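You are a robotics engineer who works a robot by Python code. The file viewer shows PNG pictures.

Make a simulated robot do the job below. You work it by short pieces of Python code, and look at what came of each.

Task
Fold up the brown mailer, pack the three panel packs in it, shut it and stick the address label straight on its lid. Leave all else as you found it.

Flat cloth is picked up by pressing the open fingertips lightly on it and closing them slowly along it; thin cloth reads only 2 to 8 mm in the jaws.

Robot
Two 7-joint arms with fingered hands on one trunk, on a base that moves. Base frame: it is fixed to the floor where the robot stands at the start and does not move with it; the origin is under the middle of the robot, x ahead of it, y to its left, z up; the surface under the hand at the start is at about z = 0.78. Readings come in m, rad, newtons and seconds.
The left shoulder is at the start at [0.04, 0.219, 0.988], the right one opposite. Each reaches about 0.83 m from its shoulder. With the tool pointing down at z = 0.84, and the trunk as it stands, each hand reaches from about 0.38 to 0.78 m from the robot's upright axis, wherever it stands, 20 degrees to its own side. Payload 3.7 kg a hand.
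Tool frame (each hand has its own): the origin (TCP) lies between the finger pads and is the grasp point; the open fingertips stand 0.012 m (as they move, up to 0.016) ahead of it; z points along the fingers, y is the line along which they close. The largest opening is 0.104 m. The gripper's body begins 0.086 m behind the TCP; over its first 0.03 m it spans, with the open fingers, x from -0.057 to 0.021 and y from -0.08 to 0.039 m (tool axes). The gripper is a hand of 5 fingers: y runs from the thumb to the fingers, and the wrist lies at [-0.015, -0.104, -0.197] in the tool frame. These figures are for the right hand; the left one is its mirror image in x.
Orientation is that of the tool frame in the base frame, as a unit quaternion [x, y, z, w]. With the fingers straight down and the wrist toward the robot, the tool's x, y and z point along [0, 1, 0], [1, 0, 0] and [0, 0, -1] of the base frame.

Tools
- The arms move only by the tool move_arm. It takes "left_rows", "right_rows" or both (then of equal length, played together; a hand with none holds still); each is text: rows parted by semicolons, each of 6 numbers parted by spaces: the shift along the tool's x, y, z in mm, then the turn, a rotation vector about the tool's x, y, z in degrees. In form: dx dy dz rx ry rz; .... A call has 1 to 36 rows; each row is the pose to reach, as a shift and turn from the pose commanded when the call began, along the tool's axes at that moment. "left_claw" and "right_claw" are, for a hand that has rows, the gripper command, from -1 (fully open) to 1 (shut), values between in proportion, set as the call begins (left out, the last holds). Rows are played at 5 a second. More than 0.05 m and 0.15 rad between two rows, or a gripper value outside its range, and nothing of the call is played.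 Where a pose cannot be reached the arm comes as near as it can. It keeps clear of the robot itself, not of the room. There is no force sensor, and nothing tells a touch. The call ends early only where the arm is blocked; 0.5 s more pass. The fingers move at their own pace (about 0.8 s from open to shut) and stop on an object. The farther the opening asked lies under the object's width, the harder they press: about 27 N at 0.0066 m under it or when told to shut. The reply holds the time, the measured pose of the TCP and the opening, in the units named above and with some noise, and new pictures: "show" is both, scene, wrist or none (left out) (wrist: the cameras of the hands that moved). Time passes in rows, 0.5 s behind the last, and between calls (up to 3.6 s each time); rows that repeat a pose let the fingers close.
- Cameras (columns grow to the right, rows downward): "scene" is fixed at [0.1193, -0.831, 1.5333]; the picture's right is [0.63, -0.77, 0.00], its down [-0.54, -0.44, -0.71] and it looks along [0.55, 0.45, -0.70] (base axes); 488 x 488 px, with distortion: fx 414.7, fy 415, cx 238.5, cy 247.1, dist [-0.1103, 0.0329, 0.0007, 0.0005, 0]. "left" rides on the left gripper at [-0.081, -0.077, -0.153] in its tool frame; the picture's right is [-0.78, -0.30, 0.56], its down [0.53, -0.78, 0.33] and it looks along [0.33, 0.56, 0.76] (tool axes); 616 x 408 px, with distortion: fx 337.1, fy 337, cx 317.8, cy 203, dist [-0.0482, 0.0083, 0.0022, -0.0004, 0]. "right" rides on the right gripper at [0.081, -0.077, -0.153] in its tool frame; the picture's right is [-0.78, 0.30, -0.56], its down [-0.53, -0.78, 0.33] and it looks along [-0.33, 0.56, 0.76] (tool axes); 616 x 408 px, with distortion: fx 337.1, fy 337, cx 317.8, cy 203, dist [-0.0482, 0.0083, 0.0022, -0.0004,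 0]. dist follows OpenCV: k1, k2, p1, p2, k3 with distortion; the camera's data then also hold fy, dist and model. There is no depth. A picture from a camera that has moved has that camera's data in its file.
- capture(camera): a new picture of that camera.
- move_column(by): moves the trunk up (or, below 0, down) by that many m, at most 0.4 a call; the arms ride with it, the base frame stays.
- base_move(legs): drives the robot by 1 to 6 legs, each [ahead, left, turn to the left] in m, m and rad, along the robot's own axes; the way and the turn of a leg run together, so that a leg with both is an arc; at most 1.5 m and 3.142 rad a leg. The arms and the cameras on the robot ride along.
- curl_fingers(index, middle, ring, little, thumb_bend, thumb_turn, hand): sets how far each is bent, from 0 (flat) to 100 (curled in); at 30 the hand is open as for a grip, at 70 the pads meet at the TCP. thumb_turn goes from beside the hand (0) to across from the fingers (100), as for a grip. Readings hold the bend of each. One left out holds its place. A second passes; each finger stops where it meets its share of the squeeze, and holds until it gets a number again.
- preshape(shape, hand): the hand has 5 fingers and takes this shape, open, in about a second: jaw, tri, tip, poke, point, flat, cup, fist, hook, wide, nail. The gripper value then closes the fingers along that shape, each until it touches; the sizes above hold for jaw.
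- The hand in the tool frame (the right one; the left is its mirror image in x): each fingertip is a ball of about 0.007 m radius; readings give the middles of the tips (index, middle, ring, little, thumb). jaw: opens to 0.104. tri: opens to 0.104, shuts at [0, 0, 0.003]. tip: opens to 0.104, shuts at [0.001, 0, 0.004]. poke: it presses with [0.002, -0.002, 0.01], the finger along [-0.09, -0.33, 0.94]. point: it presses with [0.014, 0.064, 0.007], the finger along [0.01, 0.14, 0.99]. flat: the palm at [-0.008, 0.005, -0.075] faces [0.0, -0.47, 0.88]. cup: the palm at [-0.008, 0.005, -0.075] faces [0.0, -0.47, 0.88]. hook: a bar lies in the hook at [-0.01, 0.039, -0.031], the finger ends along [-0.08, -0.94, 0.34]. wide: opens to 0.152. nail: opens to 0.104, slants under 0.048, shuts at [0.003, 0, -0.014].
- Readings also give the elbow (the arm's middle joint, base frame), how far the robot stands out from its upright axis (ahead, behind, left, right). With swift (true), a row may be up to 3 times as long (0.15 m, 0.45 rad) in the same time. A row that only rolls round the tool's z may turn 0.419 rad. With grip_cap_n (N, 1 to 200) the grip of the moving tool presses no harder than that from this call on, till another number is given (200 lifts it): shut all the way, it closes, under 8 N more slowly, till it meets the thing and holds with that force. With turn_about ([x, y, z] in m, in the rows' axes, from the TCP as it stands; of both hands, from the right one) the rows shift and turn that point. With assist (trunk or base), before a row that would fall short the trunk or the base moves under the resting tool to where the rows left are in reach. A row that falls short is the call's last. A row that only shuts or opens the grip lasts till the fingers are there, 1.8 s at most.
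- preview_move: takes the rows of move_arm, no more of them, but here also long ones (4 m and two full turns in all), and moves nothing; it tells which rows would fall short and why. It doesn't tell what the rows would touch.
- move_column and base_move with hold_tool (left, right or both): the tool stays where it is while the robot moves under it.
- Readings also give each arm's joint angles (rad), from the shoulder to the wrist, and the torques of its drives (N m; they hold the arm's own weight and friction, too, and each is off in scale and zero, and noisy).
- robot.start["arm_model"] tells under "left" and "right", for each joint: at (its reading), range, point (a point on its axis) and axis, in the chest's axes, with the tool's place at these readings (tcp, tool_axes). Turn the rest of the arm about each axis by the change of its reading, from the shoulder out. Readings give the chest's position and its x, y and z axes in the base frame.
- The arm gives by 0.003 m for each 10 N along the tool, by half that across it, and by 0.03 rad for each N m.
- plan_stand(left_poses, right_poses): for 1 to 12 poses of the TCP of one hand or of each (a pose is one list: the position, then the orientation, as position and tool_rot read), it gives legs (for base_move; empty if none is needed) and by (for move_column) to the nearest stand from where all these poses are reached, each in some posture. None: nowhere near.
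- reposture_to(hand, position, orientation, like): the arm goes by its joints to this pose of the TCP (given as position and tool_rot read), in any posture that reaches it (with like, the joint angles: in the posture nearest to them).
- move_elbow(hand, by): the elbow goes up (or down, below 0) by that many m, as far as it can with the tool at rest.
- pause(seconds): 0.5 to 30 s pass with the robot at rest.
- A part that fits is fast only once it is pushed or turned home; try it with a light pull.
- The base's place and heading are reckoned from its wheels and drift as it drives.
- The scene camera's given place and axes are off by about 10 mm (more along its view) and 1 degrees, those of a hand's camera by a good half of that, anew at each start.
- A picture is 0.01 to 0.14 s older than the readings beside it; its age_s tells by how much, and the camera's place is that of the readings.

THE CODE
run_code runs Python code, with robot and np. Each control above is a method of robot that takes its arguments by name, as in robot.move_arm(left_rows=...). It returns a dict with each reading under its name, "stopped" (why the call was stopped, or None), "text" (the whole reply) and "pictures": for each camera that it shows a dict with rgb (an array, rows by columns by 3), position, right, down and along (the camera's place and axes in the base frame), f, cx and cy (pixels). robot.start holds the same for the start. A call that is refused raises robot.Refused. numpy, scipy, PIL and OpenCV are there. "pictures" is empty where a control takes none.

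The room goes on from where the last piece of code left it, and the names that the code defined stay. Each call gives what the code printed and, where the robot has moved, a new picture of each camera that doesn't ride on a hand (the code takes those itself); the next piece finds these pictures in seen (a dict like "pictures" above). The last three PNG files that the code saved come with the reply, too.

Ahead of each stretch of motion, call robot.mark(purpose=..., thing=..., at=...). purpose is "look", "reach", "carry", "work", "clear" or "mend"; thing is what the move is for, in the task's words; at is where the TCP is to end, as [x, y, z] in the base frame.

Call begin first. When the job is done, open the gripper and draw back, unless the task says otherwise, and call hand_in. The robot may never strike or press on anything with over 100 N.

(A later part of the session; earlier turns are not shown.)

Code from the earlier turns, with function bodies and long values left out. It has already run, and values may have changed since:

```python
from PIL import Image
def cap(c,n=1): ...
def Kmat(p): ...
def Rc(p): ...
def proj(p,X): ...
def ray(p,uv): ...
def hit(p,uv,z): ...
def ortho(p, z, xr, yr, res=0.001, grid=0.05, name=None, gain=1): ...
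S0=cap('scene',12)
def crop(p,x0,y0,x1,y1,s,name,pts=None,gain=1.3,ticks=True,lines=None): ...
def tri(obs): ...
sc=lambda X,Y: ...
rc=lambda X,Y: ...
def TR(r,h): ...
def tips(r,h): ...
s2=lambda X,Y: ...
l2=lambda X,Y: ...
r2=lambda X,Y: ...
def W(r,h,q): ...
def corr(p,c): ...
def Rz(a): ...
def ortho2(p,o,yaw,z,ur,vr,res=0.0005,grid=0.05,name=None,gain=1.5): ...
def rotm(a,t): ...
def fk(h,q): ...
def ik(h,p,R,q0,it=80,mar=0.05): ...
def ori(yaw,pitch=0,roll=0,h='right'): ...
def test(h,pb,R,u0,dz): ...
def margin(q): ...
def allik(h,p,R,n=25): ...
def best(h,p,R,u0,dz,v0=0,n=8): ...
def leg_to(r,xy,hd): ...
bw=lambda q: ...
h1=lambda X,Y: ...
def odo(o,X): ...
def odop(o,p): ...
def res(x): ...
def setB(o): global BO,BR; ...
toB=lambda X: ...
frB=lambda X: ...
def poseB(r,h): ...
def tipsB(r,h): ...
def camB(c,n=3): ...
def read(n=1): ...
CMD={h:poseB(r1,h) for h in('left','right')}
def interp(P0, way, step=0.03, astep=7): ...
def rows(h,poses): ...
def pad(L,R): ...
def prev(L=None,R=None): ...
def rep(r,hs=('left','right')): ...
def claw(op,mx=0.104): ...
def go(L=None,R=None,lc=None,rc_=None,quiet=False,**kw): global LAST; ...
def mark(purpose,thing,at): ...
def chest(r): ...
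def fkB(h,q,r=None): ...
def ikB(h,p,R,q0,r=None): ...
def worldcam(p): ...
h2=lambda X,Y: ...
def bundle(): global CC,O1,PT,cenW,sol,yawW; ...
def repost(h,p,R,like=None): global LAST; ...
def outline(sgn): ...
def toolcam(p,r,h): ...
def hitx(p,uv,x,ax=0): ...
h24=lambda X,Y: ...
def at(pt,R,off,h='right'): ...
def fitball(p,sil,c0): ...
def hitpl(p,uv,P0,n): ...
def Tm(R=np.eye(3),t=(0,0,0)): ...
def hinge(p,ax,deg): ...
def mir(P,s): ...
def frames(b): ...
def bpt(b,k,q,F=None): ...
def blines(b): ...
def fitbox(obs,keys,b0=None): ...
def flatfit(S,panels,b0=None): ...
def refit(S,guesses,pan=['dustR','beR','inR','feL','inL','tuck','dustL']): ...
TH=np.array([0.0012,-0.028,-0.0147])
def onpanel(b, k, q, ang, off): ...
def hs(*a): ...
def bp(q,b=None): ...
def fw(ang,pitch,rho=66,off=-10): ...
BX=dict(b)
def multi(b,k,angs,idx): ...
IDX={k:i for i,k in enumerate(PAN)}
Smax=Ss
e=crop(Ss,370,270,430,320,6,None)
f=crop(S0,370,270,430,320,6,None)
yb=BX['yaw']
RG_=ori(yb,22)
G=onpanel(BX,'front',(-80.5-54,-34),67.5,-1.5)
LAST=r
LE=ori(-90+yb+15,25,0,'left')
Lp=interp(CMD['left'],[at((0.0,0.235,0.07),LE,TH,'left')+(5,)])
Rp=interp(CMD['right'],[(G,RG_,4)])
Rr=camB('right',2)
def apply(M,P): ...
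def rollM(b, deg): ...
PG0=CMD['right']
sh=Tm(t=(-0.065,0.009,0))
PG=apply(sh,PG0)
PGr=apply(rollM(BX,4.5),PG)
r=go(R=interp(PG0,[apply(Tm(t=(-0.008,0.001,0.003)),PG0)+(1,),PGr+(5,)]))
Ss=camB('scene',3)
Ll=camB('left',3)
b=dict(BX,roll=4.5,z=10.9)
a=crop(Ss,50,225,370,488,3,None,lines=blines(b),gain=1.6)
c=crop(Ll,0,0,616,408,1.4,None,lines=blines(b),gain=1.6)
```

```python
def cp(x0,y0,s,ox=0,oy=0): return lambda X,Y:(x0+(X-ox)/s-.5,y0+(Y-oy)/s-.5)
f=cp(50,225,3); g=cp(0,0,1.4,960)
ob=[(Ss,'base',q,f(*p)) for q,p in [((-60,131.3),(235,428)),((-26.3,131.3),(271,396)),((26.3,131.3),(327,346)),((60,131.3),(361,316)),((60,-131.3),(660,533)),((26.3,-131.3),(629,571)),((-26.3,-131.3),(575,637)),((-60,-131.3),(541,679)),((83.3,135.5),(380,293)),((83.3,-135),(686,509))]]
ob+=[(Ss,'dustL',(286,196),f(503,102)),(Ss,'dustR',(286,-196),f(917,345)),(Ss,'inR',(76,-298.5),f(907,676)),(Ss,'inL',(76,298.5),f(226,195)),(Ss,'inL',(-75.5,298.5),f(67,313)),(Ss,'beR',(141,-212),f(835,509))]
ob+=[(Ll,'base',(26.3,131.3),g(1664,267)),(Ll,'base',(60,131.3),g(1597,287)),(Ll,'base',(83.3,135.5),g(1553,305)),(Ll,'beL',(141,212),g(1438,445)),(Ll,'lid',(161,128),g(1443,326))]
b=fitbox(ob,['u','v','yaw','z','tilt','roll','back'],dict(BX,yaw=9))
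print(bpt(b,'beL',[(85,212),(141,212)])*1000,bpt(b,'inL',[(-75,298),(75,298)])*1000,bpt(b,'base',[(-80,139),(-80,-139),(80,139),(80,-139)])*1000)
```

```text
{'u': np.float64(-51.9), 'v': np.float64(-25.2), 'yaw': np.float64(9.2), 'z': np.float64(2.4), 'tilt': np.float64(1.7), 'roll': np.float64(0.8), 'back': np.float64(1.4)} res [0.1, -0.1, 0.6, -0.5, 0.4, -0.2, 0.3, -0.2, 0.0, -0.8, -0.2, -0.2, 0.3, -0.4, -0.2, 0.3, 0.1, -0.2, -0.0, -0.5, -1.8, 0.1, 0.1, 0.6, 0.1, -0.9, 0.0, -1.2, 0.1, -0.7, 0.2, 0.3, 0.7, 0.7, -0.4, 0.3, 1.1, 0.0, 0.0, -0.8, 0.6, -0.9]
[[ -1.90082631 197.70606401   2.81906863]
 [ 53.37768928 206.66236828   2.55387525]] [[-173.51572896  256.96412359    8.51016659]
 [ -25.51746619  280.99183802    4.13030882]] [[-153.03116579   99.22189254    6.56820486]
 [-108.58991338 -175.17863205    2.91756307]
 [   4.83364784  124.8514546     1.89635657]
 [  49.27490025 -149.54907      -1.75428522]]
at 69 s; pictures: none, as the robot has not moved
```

```python
BX.update(u=b['u'],v=b['v'],yaw=b['yaw']); yb=10
p0=CMD['right'][0]; ub=Rz(np.radians(yb))[:,0]
PLOW=(np.array([p0[0],p0[1],0.049]),ori(yb+2,22))
PHI=(np.array([p0[0],p0[1],0.049+0.108])+ub*0.035,ori(yb+2,-2))
mark('work','brown mailer',PHI[0])
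r=go(R=interp(CMD['right'],[(0.5*(p0+PHI[0])-ub*0.006,ori(yb+4,11),3),PHI+(3,)])); print(r['right_fingertips'])
Ss=camB('scene',3); Ll=camB('left',3)
a=crop(Ss,50,205,370,468,3,None,gain=1.6); c=crop(Ll,0,0,616,408,1.4,None,gain=1.6)
Image.fromarray(hs(a,c)).save('a.png')
```

```text
right p [-110.4  -71.8  157.7] err [-0.5 -1.1  0.7] [-0.2 -0.   0. ] open 0.0001 q [ 1.66  0.6  -1.42  1.91  1.16 -1.45  1.09] elb [-301. -382.  309.]
   tips [[-108.2, -64.1, 153.6], [-105.2, -82.8, 155.2], [-102.4, -97.4, 157.2], [-101.2, -111.5, 171.6], [-118.3, -72.8, 156.2]] tq [14.5  0.   6.1 -0.6 -0.7  0.4  0.1]
[[0.0071, 0.0039, 0.004], [-0.0119, 0.0029, 0.0025], [-0.0267, 0.0025, 0.0005], [-0.0408, 0.0002, -0.0137], [0.0007, -0.0079, 0.0018]]
at 71 s; pictures: scene, a.png
```

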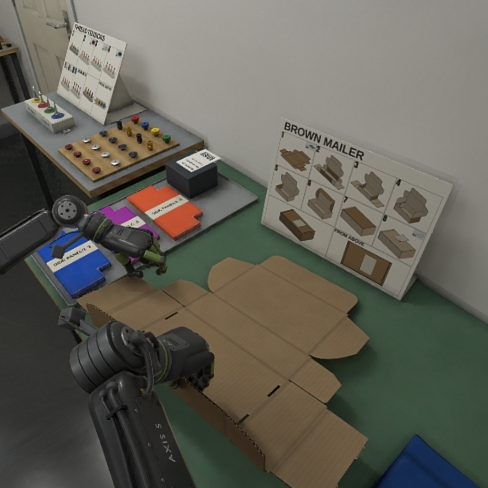

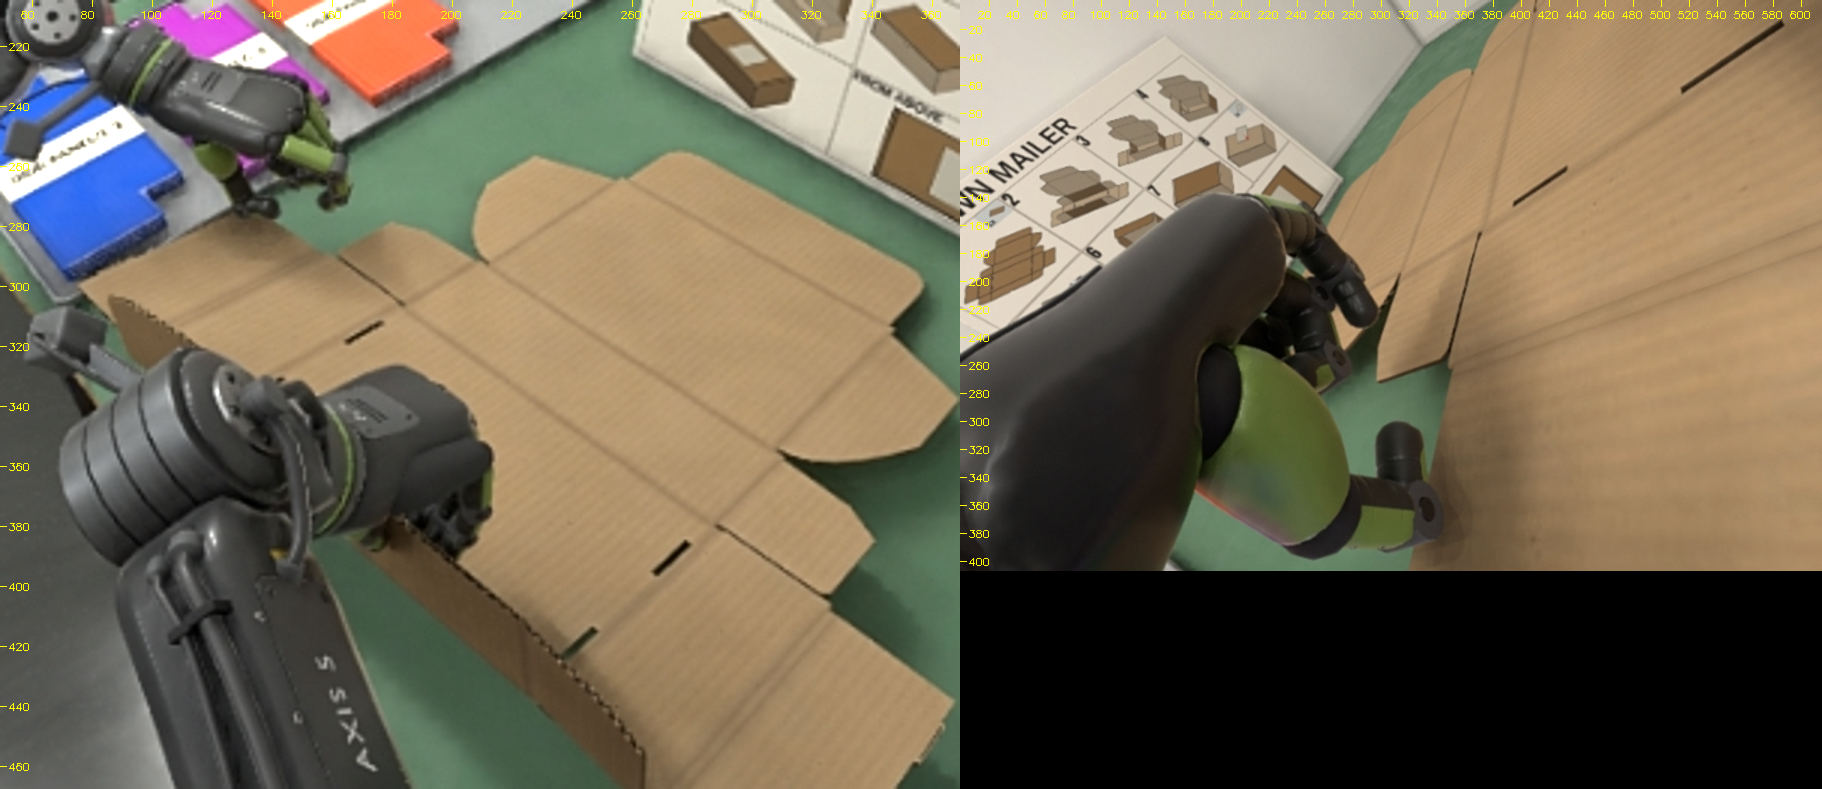

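```python
f=cp(50,205,3)
ob=[(Ss,'base',q,f(*p)) for q,p in [((26.3,131.3),(346,342)),((60,131.3),(382,322)),((60,-131.3),(689,542)),((26.3,-131.3),(655,574)),((-26.3,-131.3),(595,629)),((83.3,135.5),(405,305)),((83.3,-135),(717,525))]]
ob+=[(Ss,'dustL',(286,196),f(535,155)),(Ss,'dustR',(286,-196),f(957,398)),(Ss,'inR',(76,-298.5),f(955,703)),(Ss,'inL',(-75.5,298.5),f(78,287)),(Ss,'beR',(141,-212),f(876,541)),(Ss,'beL',(141,212),f(392,222)),(Ss,'lid',(317,126),f(622,178)),(Ss,'lid',(317,-126),f(893,329)),(Ss,'lid',(161,-128),f(780,451)),(Ss,'lid',(161,128),f(487,263))]
ob+=[(Ll,'base',(26.3,131.3),g(1566,168)),(Ll,'base',(60,131.3),g(1514,204)),(Ll,'base',(-26.3,131.3),g(1682,91)),(Ll,'base',(-60,131.3),g(1783,23)),(Ll,'base',(83.3,135.5),g(1480,233)),(Ll,'beL',(141,212),g(1378,381)),(Ll,'lid',(161,128),g(1399,273))]
bl=fitbox(ob,['u','v','yaw','z','tilt','roll','back','lid','outL','outR'],dict(BX,yaw=5,tilt=14,z=80))
np.set_printoptions(suppress=True,precision=3,linewidth=200)
print(bpt(bl,'beL',[(85,212),(141,212),(120,134)])*1000,bpt(bl,'inL',[(-75,298),(75,298),(78,222)])*1000,bpt(bl,'dustL',[(229,196),(286,196)])*1000,bpt(bl,'tuck',[(388,104),(388,-104)])*1000); rep(LAST,['left'])
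```

```text
{'u': np.float64(-37.6), 'v': np.float64(-32.7), 'yaw': np.float64(5.7), 'z': np.float64(80.0), 'tilt': np.float64(14.2), 'roll': np.float64(-2.7), 'back': np.float64(2.3), 'lid': np.float64(2.1), 'outL': np.float64(-1.6), 'outR': np.float64(-0.5)} res [0.3, -0.1, 0.7, -0.5, -0.0, -0.1, -0.2, -0.1, 0.3, -0.3, -0.1, -0.4, -0.1, -0.4, -0.3, 0.1, 0.7, 0.9, -0.4, -0.2, -0.3, 0.0, -0.3, 0.1, -0.1, -0.3, 0.2, -0.4, -0.4, -0.2, -1.0, -0.7, 0.6, -0.4, 1.5, -0.1, -0.0, 0.3, -0.2, 0.1, -0.3, 0.2, 0.8, -1.3, -0.4, -0.2, 1.0, 0.2]
[[ 21.211 185.913  49.718]
 [ 75.728 191.41   38.157]
 [ 63.845 111.901  46.035]] [[-143.685  255.648   80.567]
 [   1.048  269.968   43.859]
 [  12.779  194.969   48.597]] [[163.624 184.33   23.24 ]
 [219.495 190.061  13.514]] [[329.572 108.969   0.287]
 [352.402 -97.559   9.733]]
left p [ 17.4 210.3  69.8] err [-0.5  1.4  1.3] [-0.1  0.  -0.1] open 0.0407 q [ 0.91  0.66 -0.55  1.22  1.67 -1.11 -0.91] elb [-349.  407.  137.]
   tips [[26.3, 194.4, 94.8], [12.9, 235.6, 110.6], [22.8, 248.9, 117.5], [30.6, 258.3, 122.7], [-0.0, 236.5, 72.1]] tq [14.9  7.4  3.3  4.9  1.1  0.4 -0.1]
at 71 s; pictures: none, as the robot has not moved
```

```python
LE=ori(-68,30,0,'left')
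mark('reach','brown mailer rear left ear',at((0.05,0.176,0.031),LE,TH,'left')[0])
Lp=interp(CMD['left'],[at((0.042,0.215,0.066),LE,TH,'left')+(2,),at((0.044,0.209,0.031),LE,TH,'left')+(2,),at((0.05,0.174,0.031),LE,TH,'left')+(2,)])
Lp+=interp(Lp[-1],[at((0.047,0.172,0.024),LE,TH,'left')+(6,)])
Rp=[CMD['right']]*6+interp(CMD['right'],[(0.5*(PLOW[0]+PHI[0])-ub*0.006,ori(yb+2,10),3),PLOW+(3,)])
prev(Lp,Rp)
r=go(L=Lp,R=Rp)
Ss=camB('scene',3); Ll=camB('left',3)
b=list(refit(Ss,[dict(u=-52,v=-28,yaw=7)],['dustR','beR','inR','tuck','dustL']))[0]; b['beL']=30
a=crop(Ss,50,225,370,488,3,None,gain=1.6,lines=blines(b)); c=crop(Ll,0,0,616,408,1.4,None,gain=1.6,lines=blines(b))
Image.fromarray(hs(a,c)).save('a.png')
```

```text
every row is in reach
left fingertips at the last pose, as now bent (base frame): [[0.517, -0.369, 0.835], [0.516, -0.324, 0.848], [0.53, -0.314, 0.854], [0.54, -0.307, 0.859], [0.506, -0.323, 0.809]]
right fingertips at the last pose, as now bent (base frame): [[0.287, -0.537, 0.831], [0.287, -0.556, 0.832], [0.286, -0.571, 0.834], [0.28, -0.586, 0.845], [0.276, -0.544, 0.828]]
left p [ 58.4 145.   24.7] err [-1.6  1.8 -0.5] [-0.1 -0.1 -0. ] open 0.0407 q [ 1.05  0.35 -0.52  0.66  1.75 -1.21 -1.37] elb [-295.  322.  146.]
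   tips [[63.5, 129.9, 51.2], [57.0, 173.9, 63.2], [69.0, 185.8, 69.6], [78.1, 194.2, 74.5], [44.8, 173.6, 23.8]] tq [18.7  2.9  1.8  5.9  1.5  0.1 -0.2]
right p [-145.9  -77.8   49.9] err [-1.5 -1.1  0.9] [-0.1 -0.4  0.2] open 0.0001 q [ 1.32  0.76 -1.67  2.31  0.22 -1.34  1.52] elb [-332. -418.  221.]
   tips [[-142.5, -71.3, 47.8], [-139.8, -88.7, 48.8], [-139.2, -105.6, 50.3], [-142.2, -118.7, 62.8], [-151.4, -79.5, 45.7]] tq [11.4  0.8  4.3  0.6 -0.5 -0.3 -0. ]
[-53.43 -30.36   7.02] 5.25
at 74 s; pictures: scene, a.png
```

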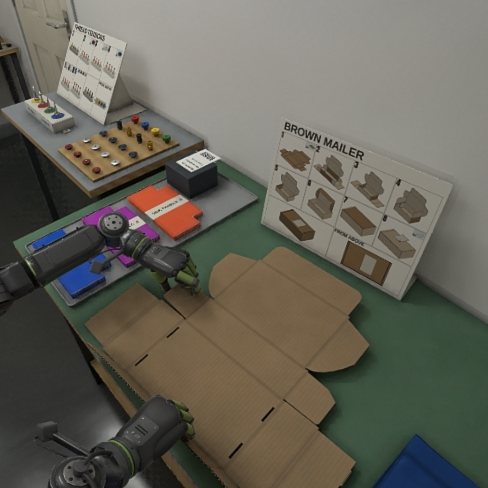

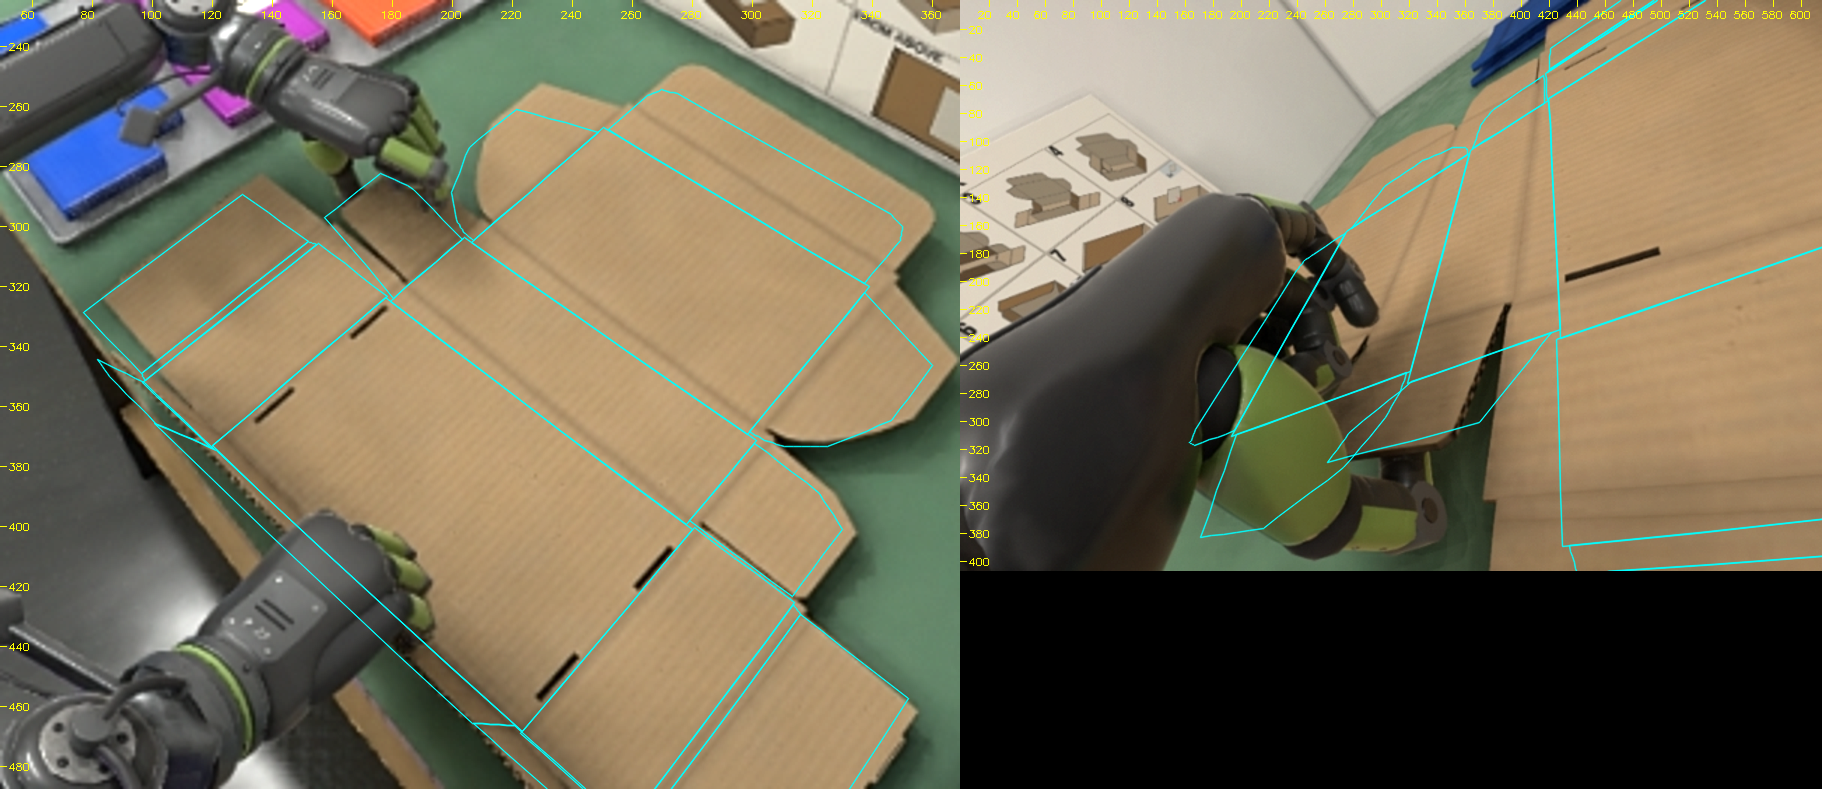

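```python
f=cp(50,225,3)
ob=[(Ss,'base',q,f(*p)) for q,p in [((-60,131.3),(257,422)),((-26.3,131.3),(293,389)),((26.3,131.3),(351,338)),((60,131.3),(386,308)),((60,-131.3),(671,548)),((26.3,-131.3),(637,588)),((-26.3,-131.3),(576,655)),((-60,-131.3),(539,697)),((83.3,135.5),(405,281)),((83.3,-135),(701,523))]]
ob+=[(Ss,'dustL',(286,196),f(542,83)),(Ss,'inR',(76,-298.5),f(918,712)),(Ss,'inL',(76,298.5),f(263,175)),(Ss,'beR',(141,-212),f(857,531)),(Ss,'lid',(317,126),f(632,104)),(Ss,'lid',(317,-126),f(897,270)),(Ss,'lid',(161,-128),f(767,430))]
ob+=[(Ll,'base',(26.3,131.3),g(1659,251)),(Ll,'base',(60,131.3),g(1566,279)),(Ll,'base',(83.3,135.5),g(1509,304)),(Ll,'beL',(88,212),g(1447,444))]
bl=fitbox(ob,['u','v','yaw','z','tilt','roll','back','lid','outL','outR','beL'],dict(BX,yaw=7,tilt=-3,z=10,beL=15))
print(bpt(bl,'base',[(-80,139),(-80,-139),(80,139),(80,-139)])*1000,bpt(bl,'tuck',[(388,104),(388,-104)])*1000)
```

```text
{'u': np.float64(-47.9), 'v': np.float64(-34.9), 'yaw': np.float64(4.4), 'z': np.float64(6.3), 'tilt': np.float64(-4.7), 'roll': np.float64(0.7), 'back': np.float64(6.1), 'lid': np.float64(-8.8), 'outL': np.float64(-1.2), 'outR': np.float64(1.4), 'beL': np.float64(12.1)} res [-0.0, -0.4, 0.8, -0.5, 0.7, -0.2, 0.8, -0.5, 0.4, -0.2, -0.2, -0.1, 0.5, -0.4, -0.4, 0.3, 1.2, 0.5, -0.0, 0.3, -0.4, -0.5, -0.0, -0.0, 0.5, -0.2, 0.3, -0.0, -0.6, -0.4, 0.2, 1.9, 0.4, -1.6, 0.6, -0.1, 0.3, 0.3, 0.9, -0.6, -0.6, 0.3]
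[[-138.181   97.629    1.339]
 [-116.693 -179.519   -1.986]
 [  20.81   109.798   14.519]
 [  42.299 -167.35    11.193]] [[ 329.064   98.318   37.305]
 [ 345.142 -109.045   34.817]]
at 74 s; pictures: none, as the robot has not moved
```

```python
BX.update(u=bl['u'],v=bl['v'],yaw=bl['yaw']); yb=BX['yaw']
HRR=ori(yb+10,0); HP=bp((50,-38,-1))
mark('reach','brown mailer',HP)
p0=CMD['right'][0]
Rp=interp(CMD['right'],[(p0,None,1),(p0-CMD['right'][1][:,2]*0.03,ori(12,18),1),(p0+[0.0,0.002,0.055],ori(12,10),2),(bp((20,-38,95)),HRR,3),(bp((50,-38,45)),HRR,2),(bp((50,-38,16)),HRR,2),(HP,HRR,3)])
prev(R=Rp)
r=go(R=Rp,rc_=-1); rep(r,['left'])
Ss=camB('scene',3); Ll=camB('left',3)
b=list(refit(Ss,[{}],['dustR','beR','inR','tuck','dustL']))[0]; b['beL']=30
a=crop(Ss,50,225,370,488,2.6,None,gain=1.6,lines=blines(b)); c=crop(Ll,0,0,616,408,1.4,None,gain=1.6,lines=blines(b))
Image.fromarray(hs(a,c)).save('a.png')
```

```text
every row is in reach
right fingertips at the last pose, as now bent (base frame): [[0.434, -0.551, 0.779], [0.435, -0.569, 0.78], [0.435, -0.585, 0.783], [0.436, -0.598, 0.796], [0.423, -0.558, 0.781]]
right p [  5.3 -68.3   8.1] err [0.5 0.6 9.1] [ 0.1 -1.5 -0.1] open 0.1033 q [ 1.4   0.45 -1.57  1.42  0.92 -1.    0.89] elb [-281. -339.  233.]
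   tips [[60.9, -48.4, 6.9], [65.6, -64.5, 7.1], [69.4, -79.7, 8.9], [70.7, -96.0, 29.6], [-52.5, -82.7, 4.3]] tq [ 9.5 -0.7  1.7 -0.3  0.4 -0.2  0. ]
left p [ 57.4 144.9  24.7] err [-2.6  1.7 -0.5] [-0.1 -0.1 -0.2] open 0.0414 q [ 1.05  0.35 -0.52  0.66  1.75 -1.22 -1.37] elb [-293.  320.  151.]
   tips [[62.4, 129.8, 51.2], [56.1, 173.8, 63.2], [68.0, 185.7, 69.6], [77.2, 194.0, 74.5], [42.0, 173.1, 23.8]] tq [18.5  2.3  1.8  6.   1.6 -0.  -0.1]
[-50.62 -35.71   4.92] 0.75
at 78 s; pictures: scene, a.png
```

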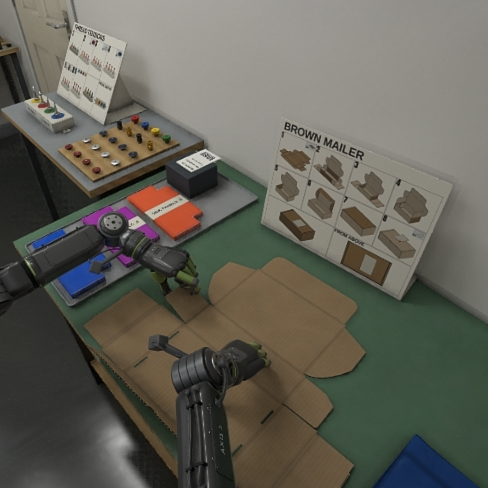

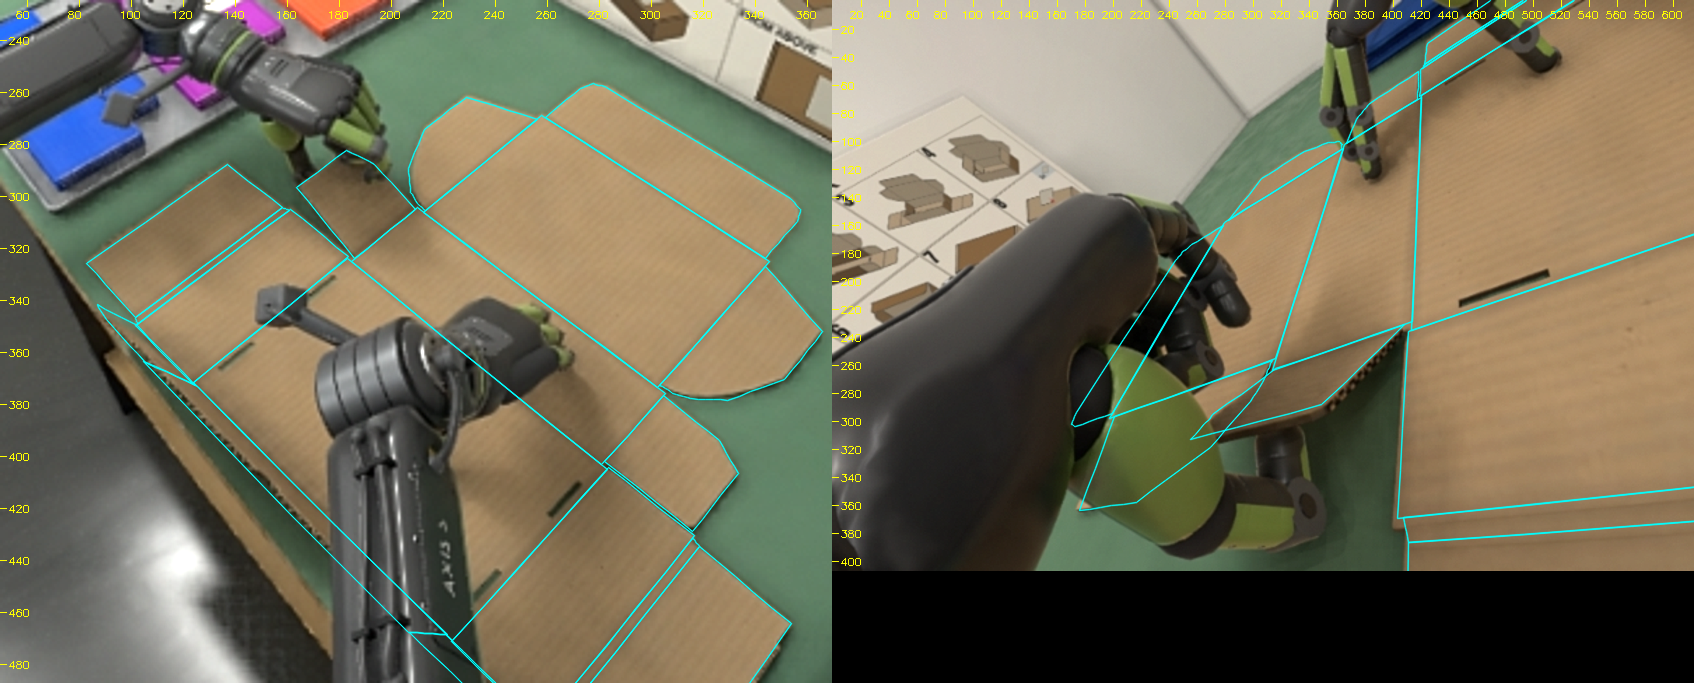

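```python
BX.update(u=b['u'],v=b['v'],yaw=b['yaw']); yb=BX['yaw']
def eL(ang,rho,pitch,hd): return at(onpanel(BX,'beL',(113,134+rho),ang,-10),ori(hd,pitch,0,'left'),TH,'left')
Lp=interp(CMD['left'],[eL(a,66-(a-30)/20,30-(a-30)/7,-68+(a-30)/13)+(1,) for a in (38,50,62,75,88,101,114,125,135)])
prev(L=Lp); mark('work','brown mailer rear left ear',Lp[-1][0])
r=go(L=Lp); rep(r,['right'])
Ss=camB('scene',2); Ll=camB('left',2); Rr=camB('right',2)
b=list(refit(Ss,[{}],['dustR','beR','inR','tuck','dustL']))[0]; b['beL']=135
a=crop(Ss,130,260,260,360,5,None,gain=1.6,lines=blines(b)); c=crop(Rr,0,0,400,300,1.7,None,gain=1.6,lines=blines(b))
Image.fromarray(hs(a,c)).save('a.png')
```

```text
every row is in reach
left fingertips at the last pose, as now bent (base frame): [[0.518, -0.472, 0.848], [0.513, -0.432, 0.872], [0.526, -0.422, 0.88], [0.535, -0.415, 0.885], [0.495, -0.424, 0.834]]
left p [69.2 48.7 42.7] err [-0.8  3.  -0.3] [-0.1 -0.1 -0.1] open 0.0411 q [ 1.17  0.23 -0.8   0.82  1.43 -1.03 -0.79] elb [-273.  282.  172.]
   tips [[79.5, 29.0, 64.2], [69.3, 67.7, 87.0], [80.3, 79.5, 94.9], [88.9, 87.8, 100.7], [50.4, 73.7, 50.1]] tq [18.5 -0.3  2.5  4.9  0.9  0.4 -0.1]
right p [  5.1 -68.4   8.3] err [0.3 0.6 9.3] [ 0.2 -1.6 -0.3] open 0.1038 q [ 1.41  0.45 -1.57  1.42  0.92 -1.    0.89] elb [-278. -337.  234.]
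   tips [[60.7, -48.6, 7.3], [64.9, -65.0, 5.7], [69.2, -79.9, 9.2], [70.4, -96.2, 29.9], [-52.7, -81.5, 4.7]] tq [ 9.6 -0.4  1.5 -1.   0.3 -0.2 -0.1]
[-50.63 -35.8    4.93] 0.9
at 81 s; pictures: scene, a.png
```

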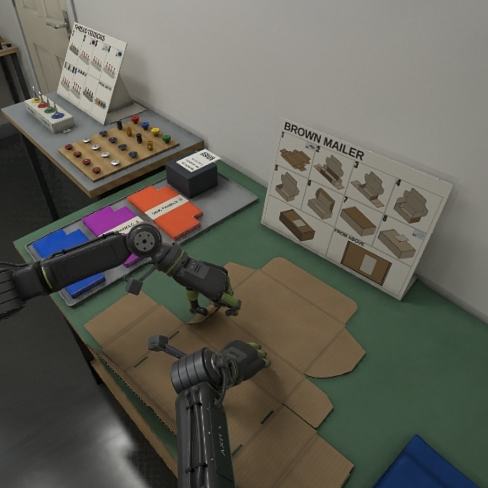

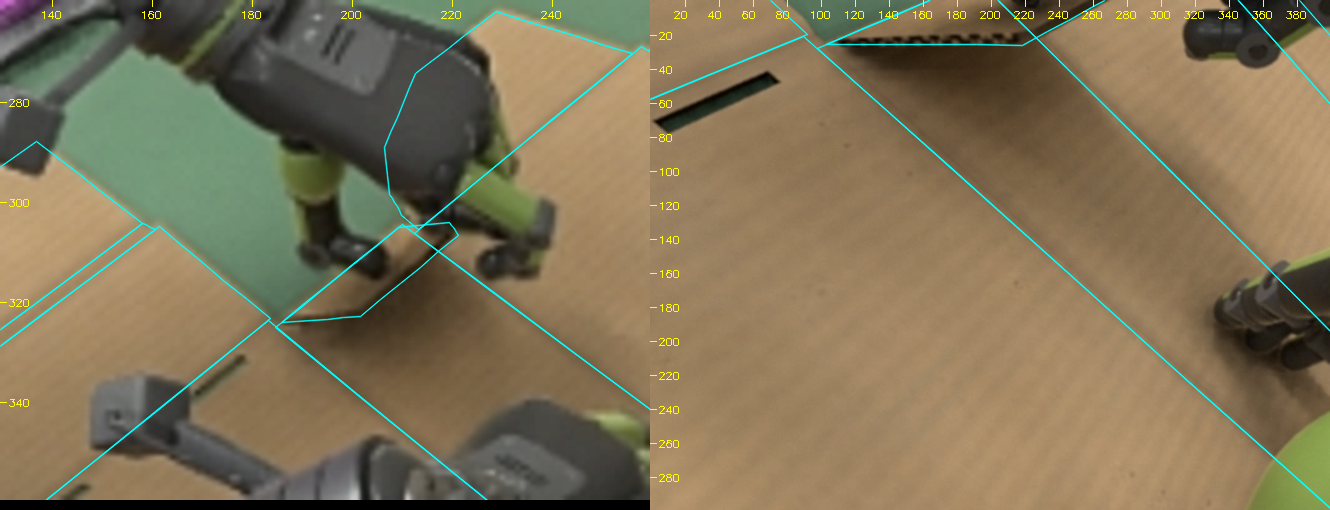

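```python
r=go(L=interp(CMD['left'],[eL(148,60,15,-60)+(2,)])); print(r['left_fingertips'][4])
```

```text
left p [69.7 36.9 33.1] err [-1.2  1.  -0.2] [-0.1 -0.1  0. ] open 0.0412 q [ 1.16  0.2  -0.8   0.79  1.42 -1.01 -0.81] elb [-271.  269.  169.]
   tips [[79.9, 17.2, 54.6], [69.7, 55.9, 77.4], [80.7, 67.7, 85.3], [89.3, 76.1, 91.1], [51.8, 61.7, 40.2]] tq [18.   0.8  2.2  5.6  0.9  0.4 -0.1]
[-0.003, -0.0275, -0.0147]
at 82 s; pictures: scene
```

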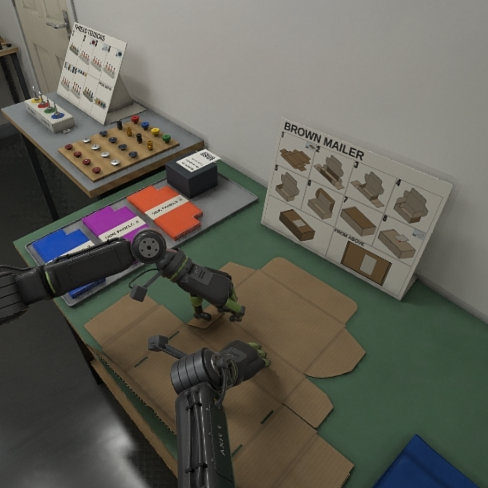

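```python
r=go(L=interp(CMD['left'],[eL(160,60,15,-60)+(2,)])); print(r['left_fingertips'][4])
e=(poseB(r,'left')[0]-CMD['left'][0])[2]
if e<0.002:
    r=go(L=interp(CMD['left'],[eL(171,60,15,-60)+(2,)])); print(r['left_fingertips'][4])
```

```text
left p [70.5 30.  23.8] err [-1.   1.4  0.9] [-0.1 -0.1  0. ] open 0.0418 q [ 1.16  0.18 -0.8   0.76  1.42 -0.99 -0.82] elb [-270.  263.  167.]
   tips [[80.8, 10.3, 45.3], [70.6, 49.0, 68.1], [81.6, 60.8, 76.0], [90.2, 69.1, 81.8], [50.2, 54.8, 31.4]] tq [17.8  0.6  2.   5.7  0.9  0.4 -0.1]
[-0.0051, -0.0286, -0.0156]
left p [70.6 25.8 12.6] err [-1.3  2.   0.3] [-0.1 -0.1  0. ] open 0.0417 q [ 1.15  0.16 -0.8   0.74  1.42 -0.98 -0.85] elb [-269.  260.  162.]
   tips [[80.9, 6.2, 34.1], [70.6, 44.8, 56.9], [81.7, 56.6, 64.8], [90.3, 65.0, 70.6], [51.5, 50.3, 20.8]] tq [17.8 -0.4  1.9  5.7  0.8  0.5 -0.1]
[-0.0043, -0.0275, -0.0159]
at 86 s; pictures: scene
```

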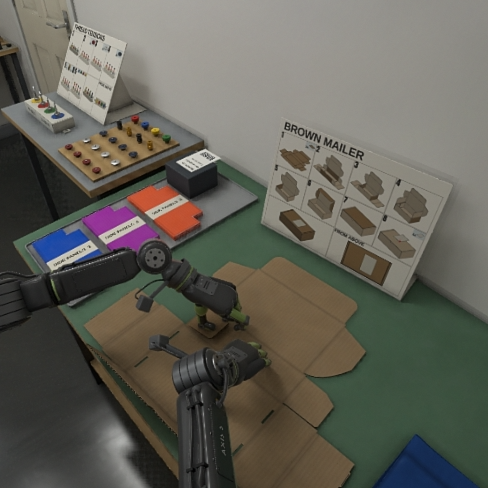

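```python
IXO=np.array([0.0,0.0585,0.002])
def lean(deg,b=None):  # lean the hand's body toward the robot, about the blank's v axis
    return rotm(Rz(np.radians((b or BX)['yaw']))[:,1],-np.radians(deg))
def fe(side,phi,wall,hd,t=54,s=53,off=-10):
    h='left' if side=='L' else 'right'; sg=1 if side=='L' else -1
    bb=dict(BX,front=wall); bb['fe'+side]=phi
    return at(bpt(bb,'fe'+side,(-80.5-s,sg*(134+t),off))[0],lean(15)@ori(BX['yaw']+hd,0,0,h),IXO,h)
P1=fe('L',-12,67,-80)
Lp=interp(CMD['left'],[eL(a,62,15,-60)+(1,) for a in (150,128,106,86,68)]+[at(bp((105,190,105)),ori(-65,10,0,'left'),TH,'left')+(2,)])
mark('clear','brown mailer rear left ear',Lp[-1][0])
r=go(L=Lp,quiet=True)
mark('reach','brown mailer front left ear',P1[0])
Lp=interp(CMD['left'],[(P1[0]+[0.0,0,0.06],P1[1],6),P1+(3,)]); prev(L=Lp)
r=go(L=Lp,lc=-1)
Ss=camB('scene',3); Rr=camB('right',2); Ll=camB('left',2)
BX['beL']=79
a=crop(Ss,60,260,260,400,4.5,None,gain=1.6,lines=blines(BX)); c=crop(Ll,0,0,616,408,1.4,None,gain=1.6,lines=blines(BX))
Image.fromarray(hs(a,c)).save('a.png')
```

```text
every row is in reach
left fingertips at the last pose, as now bent (base frame): [[0.261, -0.293, 0.838], [0.258, -0.26, 0.871], [0.271, -0.255, 0.883], [0.279, -0.253, 0.892], [0.254, -0.238, 0.836]]
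left p [-202.8  195.5   40.3] err [-1.   1.   0.5] [-0.2 -0.2 -0.1] open 0.1005 q [ 0.66  1.16 -0.71  2.21  1.4  -1.03 -0.53] elb [-464.  508.  180.]
   tips [[-188.9, 141.3, 39.9], [-207.2, 201.3, 88.0], [-195.6, 207.5, 100.3], [-186.8, 211.6, 109.4], [-216.7, 253.0, 35.0]] tq [ 8.1 10.4  3.8  1.9  0.3  0.6 -0.1]
at 91 s; pictures: scene, a.png
```

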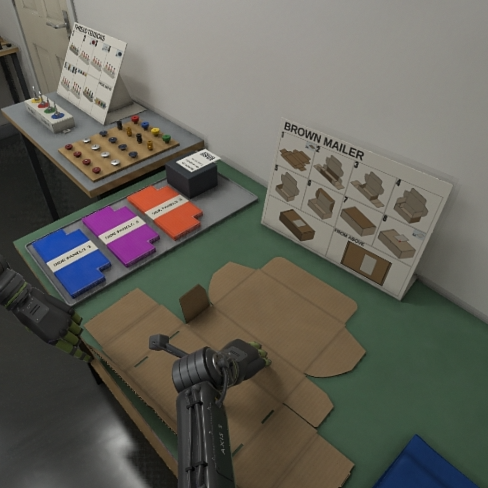

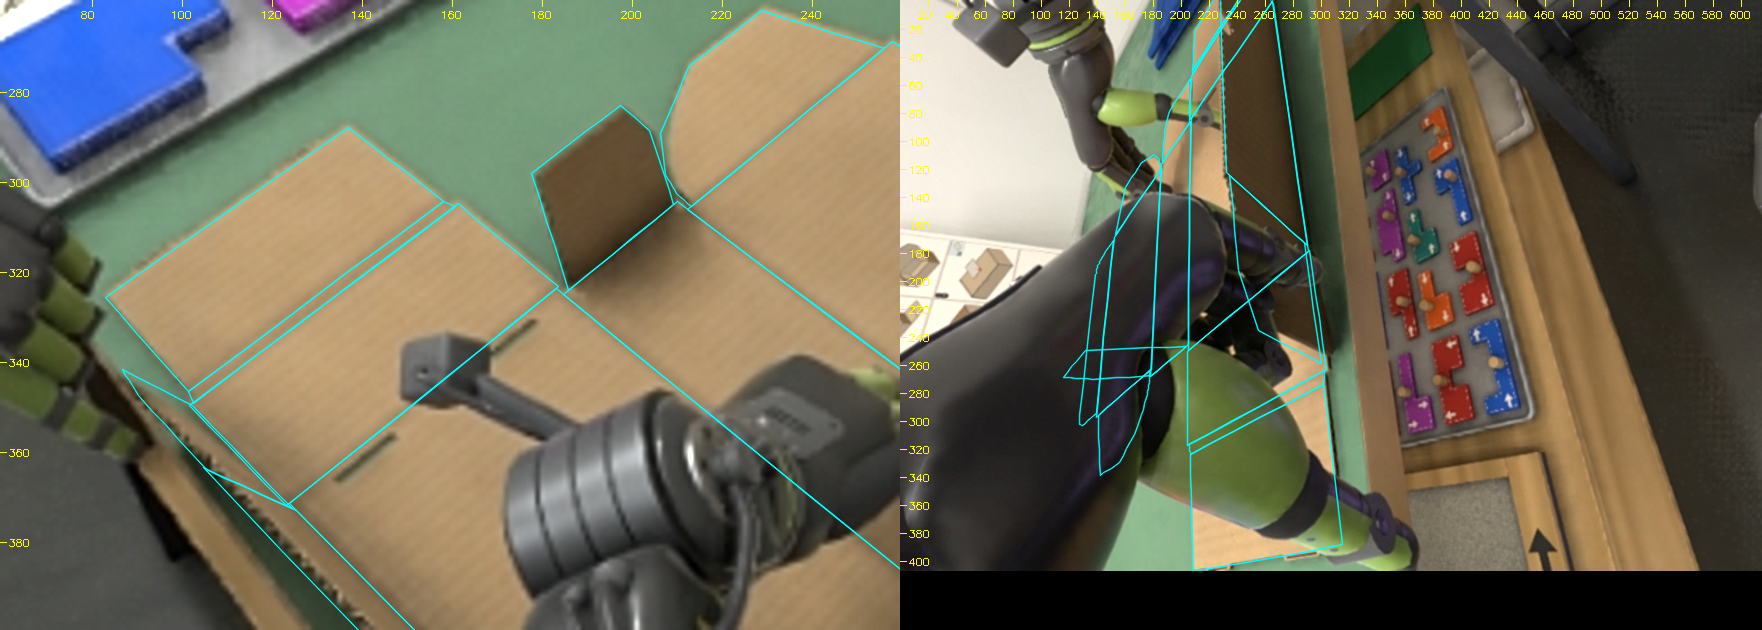

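```python
seq=[(5,68,-80),(22,70,-78),(40,72,-75),(58,72,-71),(76,70,-66),(94,67,-60),(112,64,-54),(128,61,-49),(143,59,-45),(158,57,-42)]
Lp=interp(CMD['left'],[fe('L',*s)+(1,) for s in seq]); prev(L=Lp)
mark('work','brown mailer front left ear',Lp[-1][0])
r=go(L=Lp)
Ss=camB('scene',2); Ll=camB('left',2)
b=dict(BX,front=57,feL=158)
a=crop(Ss,60,290,220,410,5,None,gain=1.6,lines=[blines(b)[i] for i in (1,5)]); c=crop(Ll,0,0,616,408,1.4,None,gain=1.6,lines=[blines(b)[i] for i in (1,5)])
Image.fromarray(hs(a,c)).save('a.png')
```

```text
every row is in reach
left fingertips at the last pose, as now bent (base frame): [[0.298, -0.422, 0.843], [0.251, -0.372, 0.881], [0.257, -0.358, 0.892], [0.263, -0.349, 0.899], [0.219, -0.339, 0.821]]
left p [-189.6   81.7   48.3] err [-1.4  1.9 -2.9] [-0.3 -0.   0.2] open 0.095 q [ 0.7   0.66 -0.87  2.37  0.49 -1.45  0.53] elb [-383.  409.   94.]
   tips [[-144.3, 45.8, 57.6], [-199.5, 91.1, 94.5], [-194.7, 104.8, 105.2], [-190.7, 114.7, 113.1], [-234.7, 117.6, 34.3]] tq [ 9.6  4.   2.6  3.6 -0.4  0.4 -0.2]
at 97 s; pictures: scene, a.png
```

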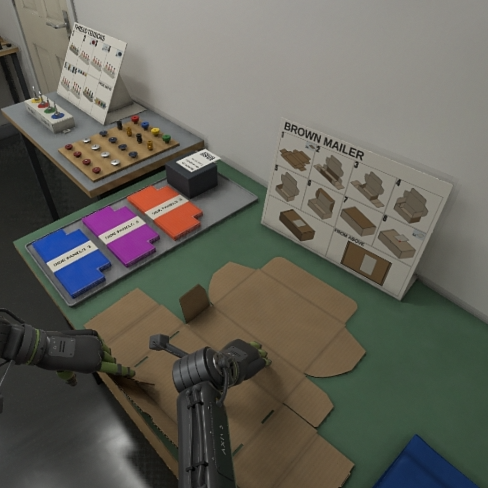

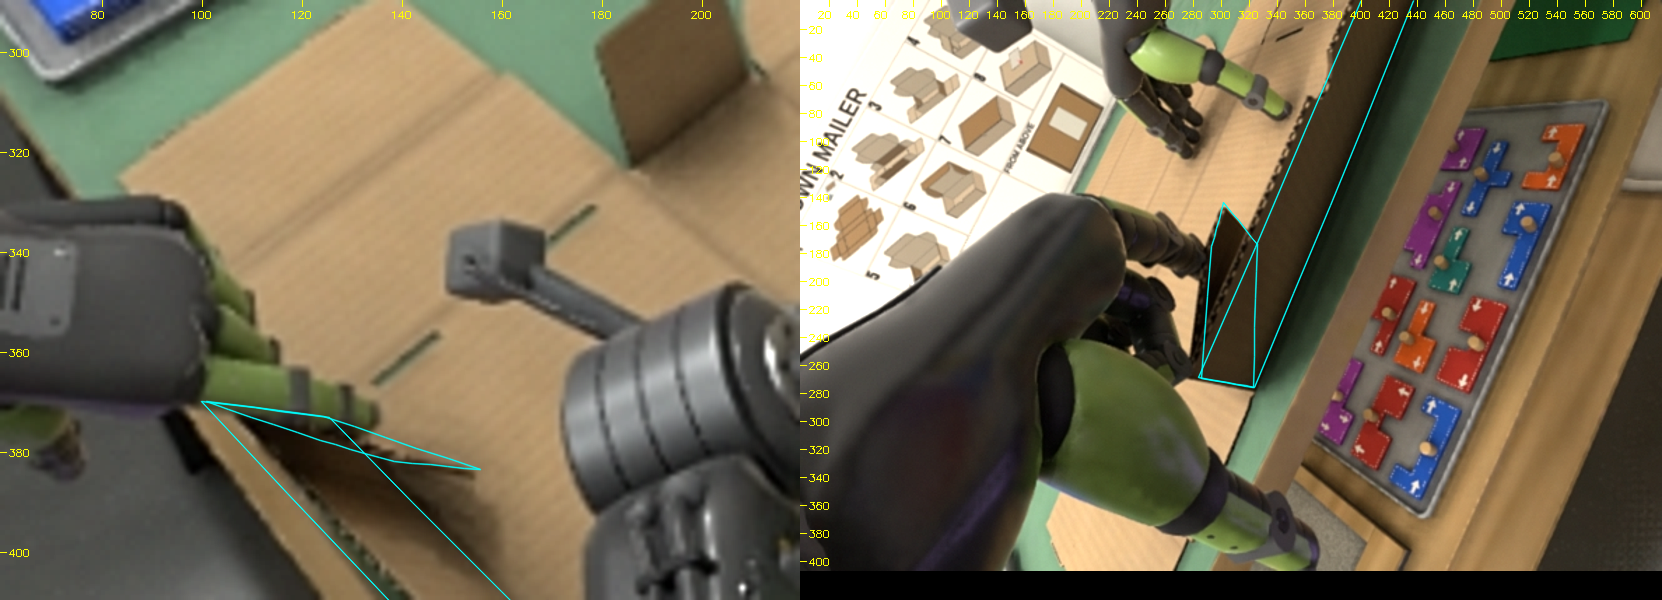

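```python
Ss=camB('scene',3); b=list(refit(Ss,[{}],['dustR','beR','inR','tuck','dustL']))[0]; BX.update(u=b['u'],v=b['v'],yaw=b['yaw']); yb=BX['yaw']
LF=ori(-90+yb+8,14,0,'left')
Pa=fe('L',120,64,-50,s=66); Pb=fe('L',85,67,-60,s=95)
Lp=interp(CMD['left'],[Pa+(2,),Pb+(2,),((-0.07,0.385,0.085),LF,8)])
RG_=ori(yb,22); G=onpanel(BX,'front',(-80.5-54,-48),66,-1.5)
Rp=[CMD['right']]*2+interp(CMD['right'],[(bp((45,-40,30)),None,1),(bp((10,-44,95)),ori(yb+5,5),3),(bp((-85,-48,105)),ori(yb,15),3),(G-RG_[:,2]*0.035,RG_,2),(G,RG_,2)])
prev(Lp,Rp); mark('reach','brown mailer left side flap',Lp[-1][0])
r=go(L=Lp,R=Rp)
r=robot.preshape(shape='flat',hand='left'); LAST=r; rep(r,['left']); print(r['left_fingertips'],r['left_bend'])
Ss=camB('scene',3); Ll=camB('left',2); Rr=camB('right',2)
BX['front']=66; BX['feL']=73
a=crop(Ss,40,250,240,420,4,None,gain=1.6,lines=blines(BX)); c=crop(Rr,0,0,616,408,1.4,None,gain=1.6,lines=blines(BX)[:2]+[blines(BX)[5]])
Image.fromarray(hs(a,c)).save('a.png')
```

```text
[-49.61 -35.51   5.02] 0.71
every row is in reach
left fingertips at the last pose, as now bent (base frame): [[0.423, -0.143, 0.875], [0.426, -0.079, 0.913], [0.442, -0.073, 0.921], [0.452, -0.069, 0.927], [0.413, -0.038, 0.852]]
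right fingertips at the last pose, as now bent (base frame): [[0.332, -0.556, 0.852], [0.331, -0.573, 0.851], [0.329, -0.589, 0.854], [0.319, -0.604, 0.872], [0.224, -0.556, 0.81]]
left p [-72.1 387.1  83. ] err [-2.1  2.1 -2. ] [-0.  -0.1 -0. ] open 0.0995 q [ 1.07  0.88 -0.58  0.91  1.85 -1.69 -1.38] elb [-369.  461.  195.]
   tips [[-58.9, 331.9, 95.5], [-66.3, 404.5, 127.6], [-52.2, 412.4, 135.6], [-41.5, 417.7, 141.5], [-84.7, 442.6, 66.2]] tq [13.6  8.9  2.8  3.3  1.3  0.1 -0.1]
right p [-149.6  -91.3   50.4] err [-0.7  1.1  1.7] [ 0.1 -0.  -0.1] open 0.1036 q [ 1.35  0.73 -1.7   2.33  0.23 -1.48  1.62] elb [-326. -412.  224.]
   tips [[-94.9, -80.8, 70.0], [-93.2, -97.5, 68.8], [-92.2, -113.2, 71.8], [-100.5, -130.2, 90.1], [-204.1, -96.4, 26.0]] tq [12.4  0.7  5.5  1.3 -1.   0.   0. ]
left p [-71.7 387.3  82.6] err [-1.7  2.3 -2.4] [-0.  0. -0.] open 0.0002 q [ 1.07  0.88 -0.58  0.9   1.85 -1.7  -1.38] elb [-369.  459.  198.]
   tips [[-62.5, 301.3, 127.2], [-39.1, 295.2, 122.8], [-20.9, 313.3, 119.3], [-3.8, 345.0, 124.7], [-109.8, 338.0, 138.3]] tq [14.2  8.   2.8  3.2  1.5  0.1 -0.2]
[[-0.0104, 0.0941, -0.0224], [0.0111, 0.1039, -0.0155], [0.0329, 0.0899, -0.0154], [0.0566, 0.065, -0.0272], [-0.0482, 0.0518, -0.0444]] [2.0, 2.0, 7.0, 17.0, 33.0, 9.0]
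at 104 s; pictures: scene, a.png
```

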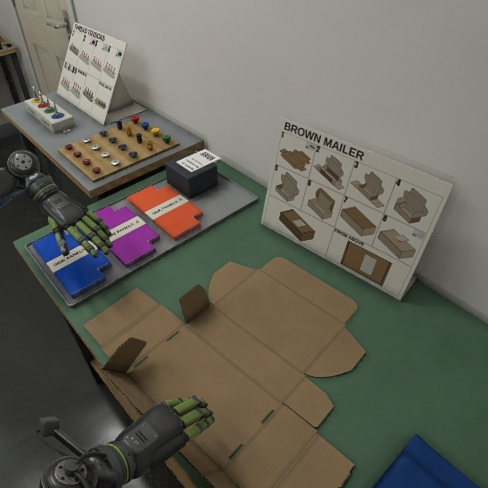

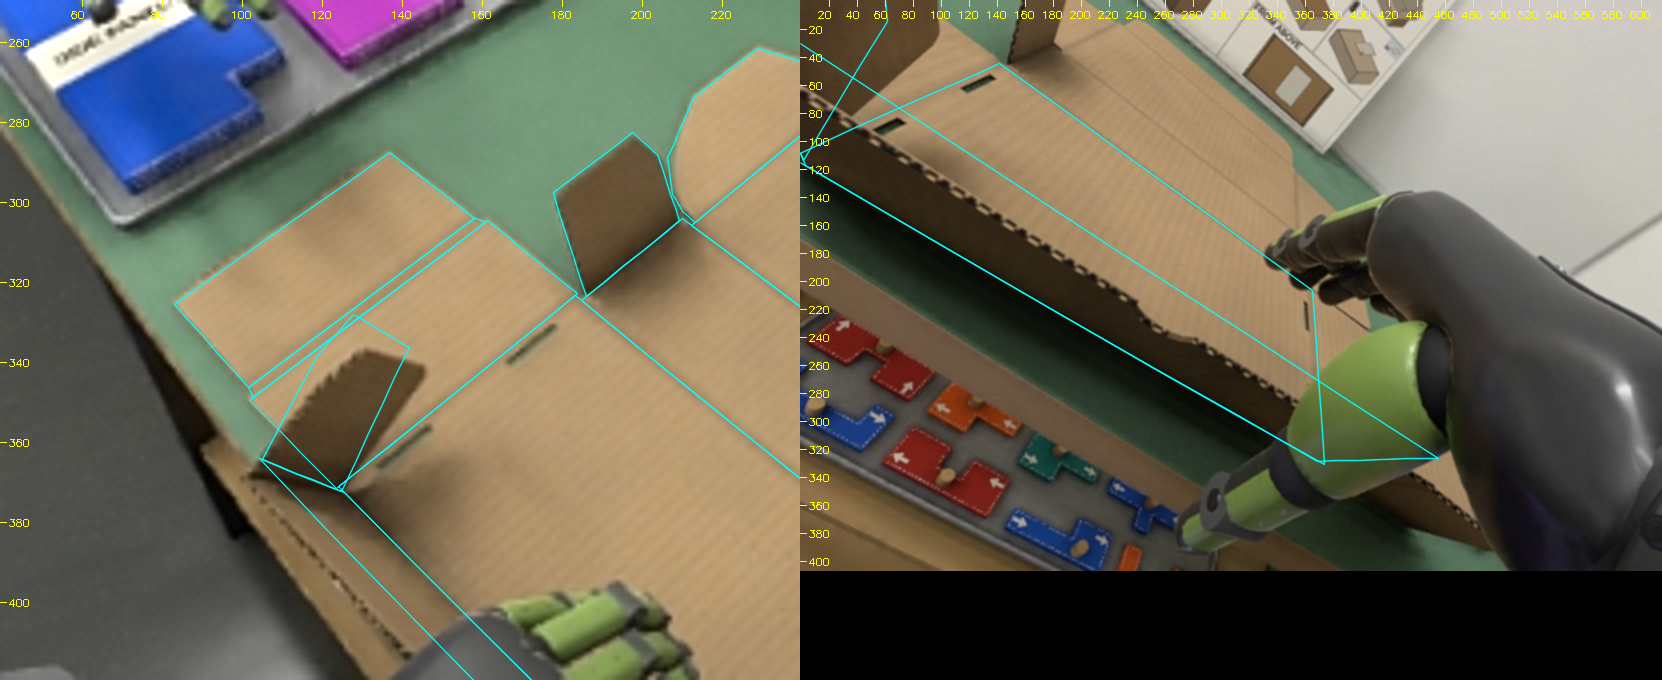

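```python
f=cp(40,250,4); g=cp(0,0,1.4,800)
b=fitbox([(Ss,'feL',(-156,134,-1.5),f(251,473)),(Ss,'feL',(-141,212,-1.5),f(366,349)),(Ss,'feL',(-84,212,-1.5),f(427,367)),(Rr,'front',(-158.5,11,-1.5),g(1136,303))],['front','feL'])
BX.update(front=b['front'],feL=b['feL'])
```

```text
{'front': np.float64(58.5), 'feL': np.float64(92.3)} res [-1.1, 0.3, 0.2, -0.8, 1.4, -0.4, -0.2, -0.0]
at 104 s; pictures: none, as the robot has not moved
```

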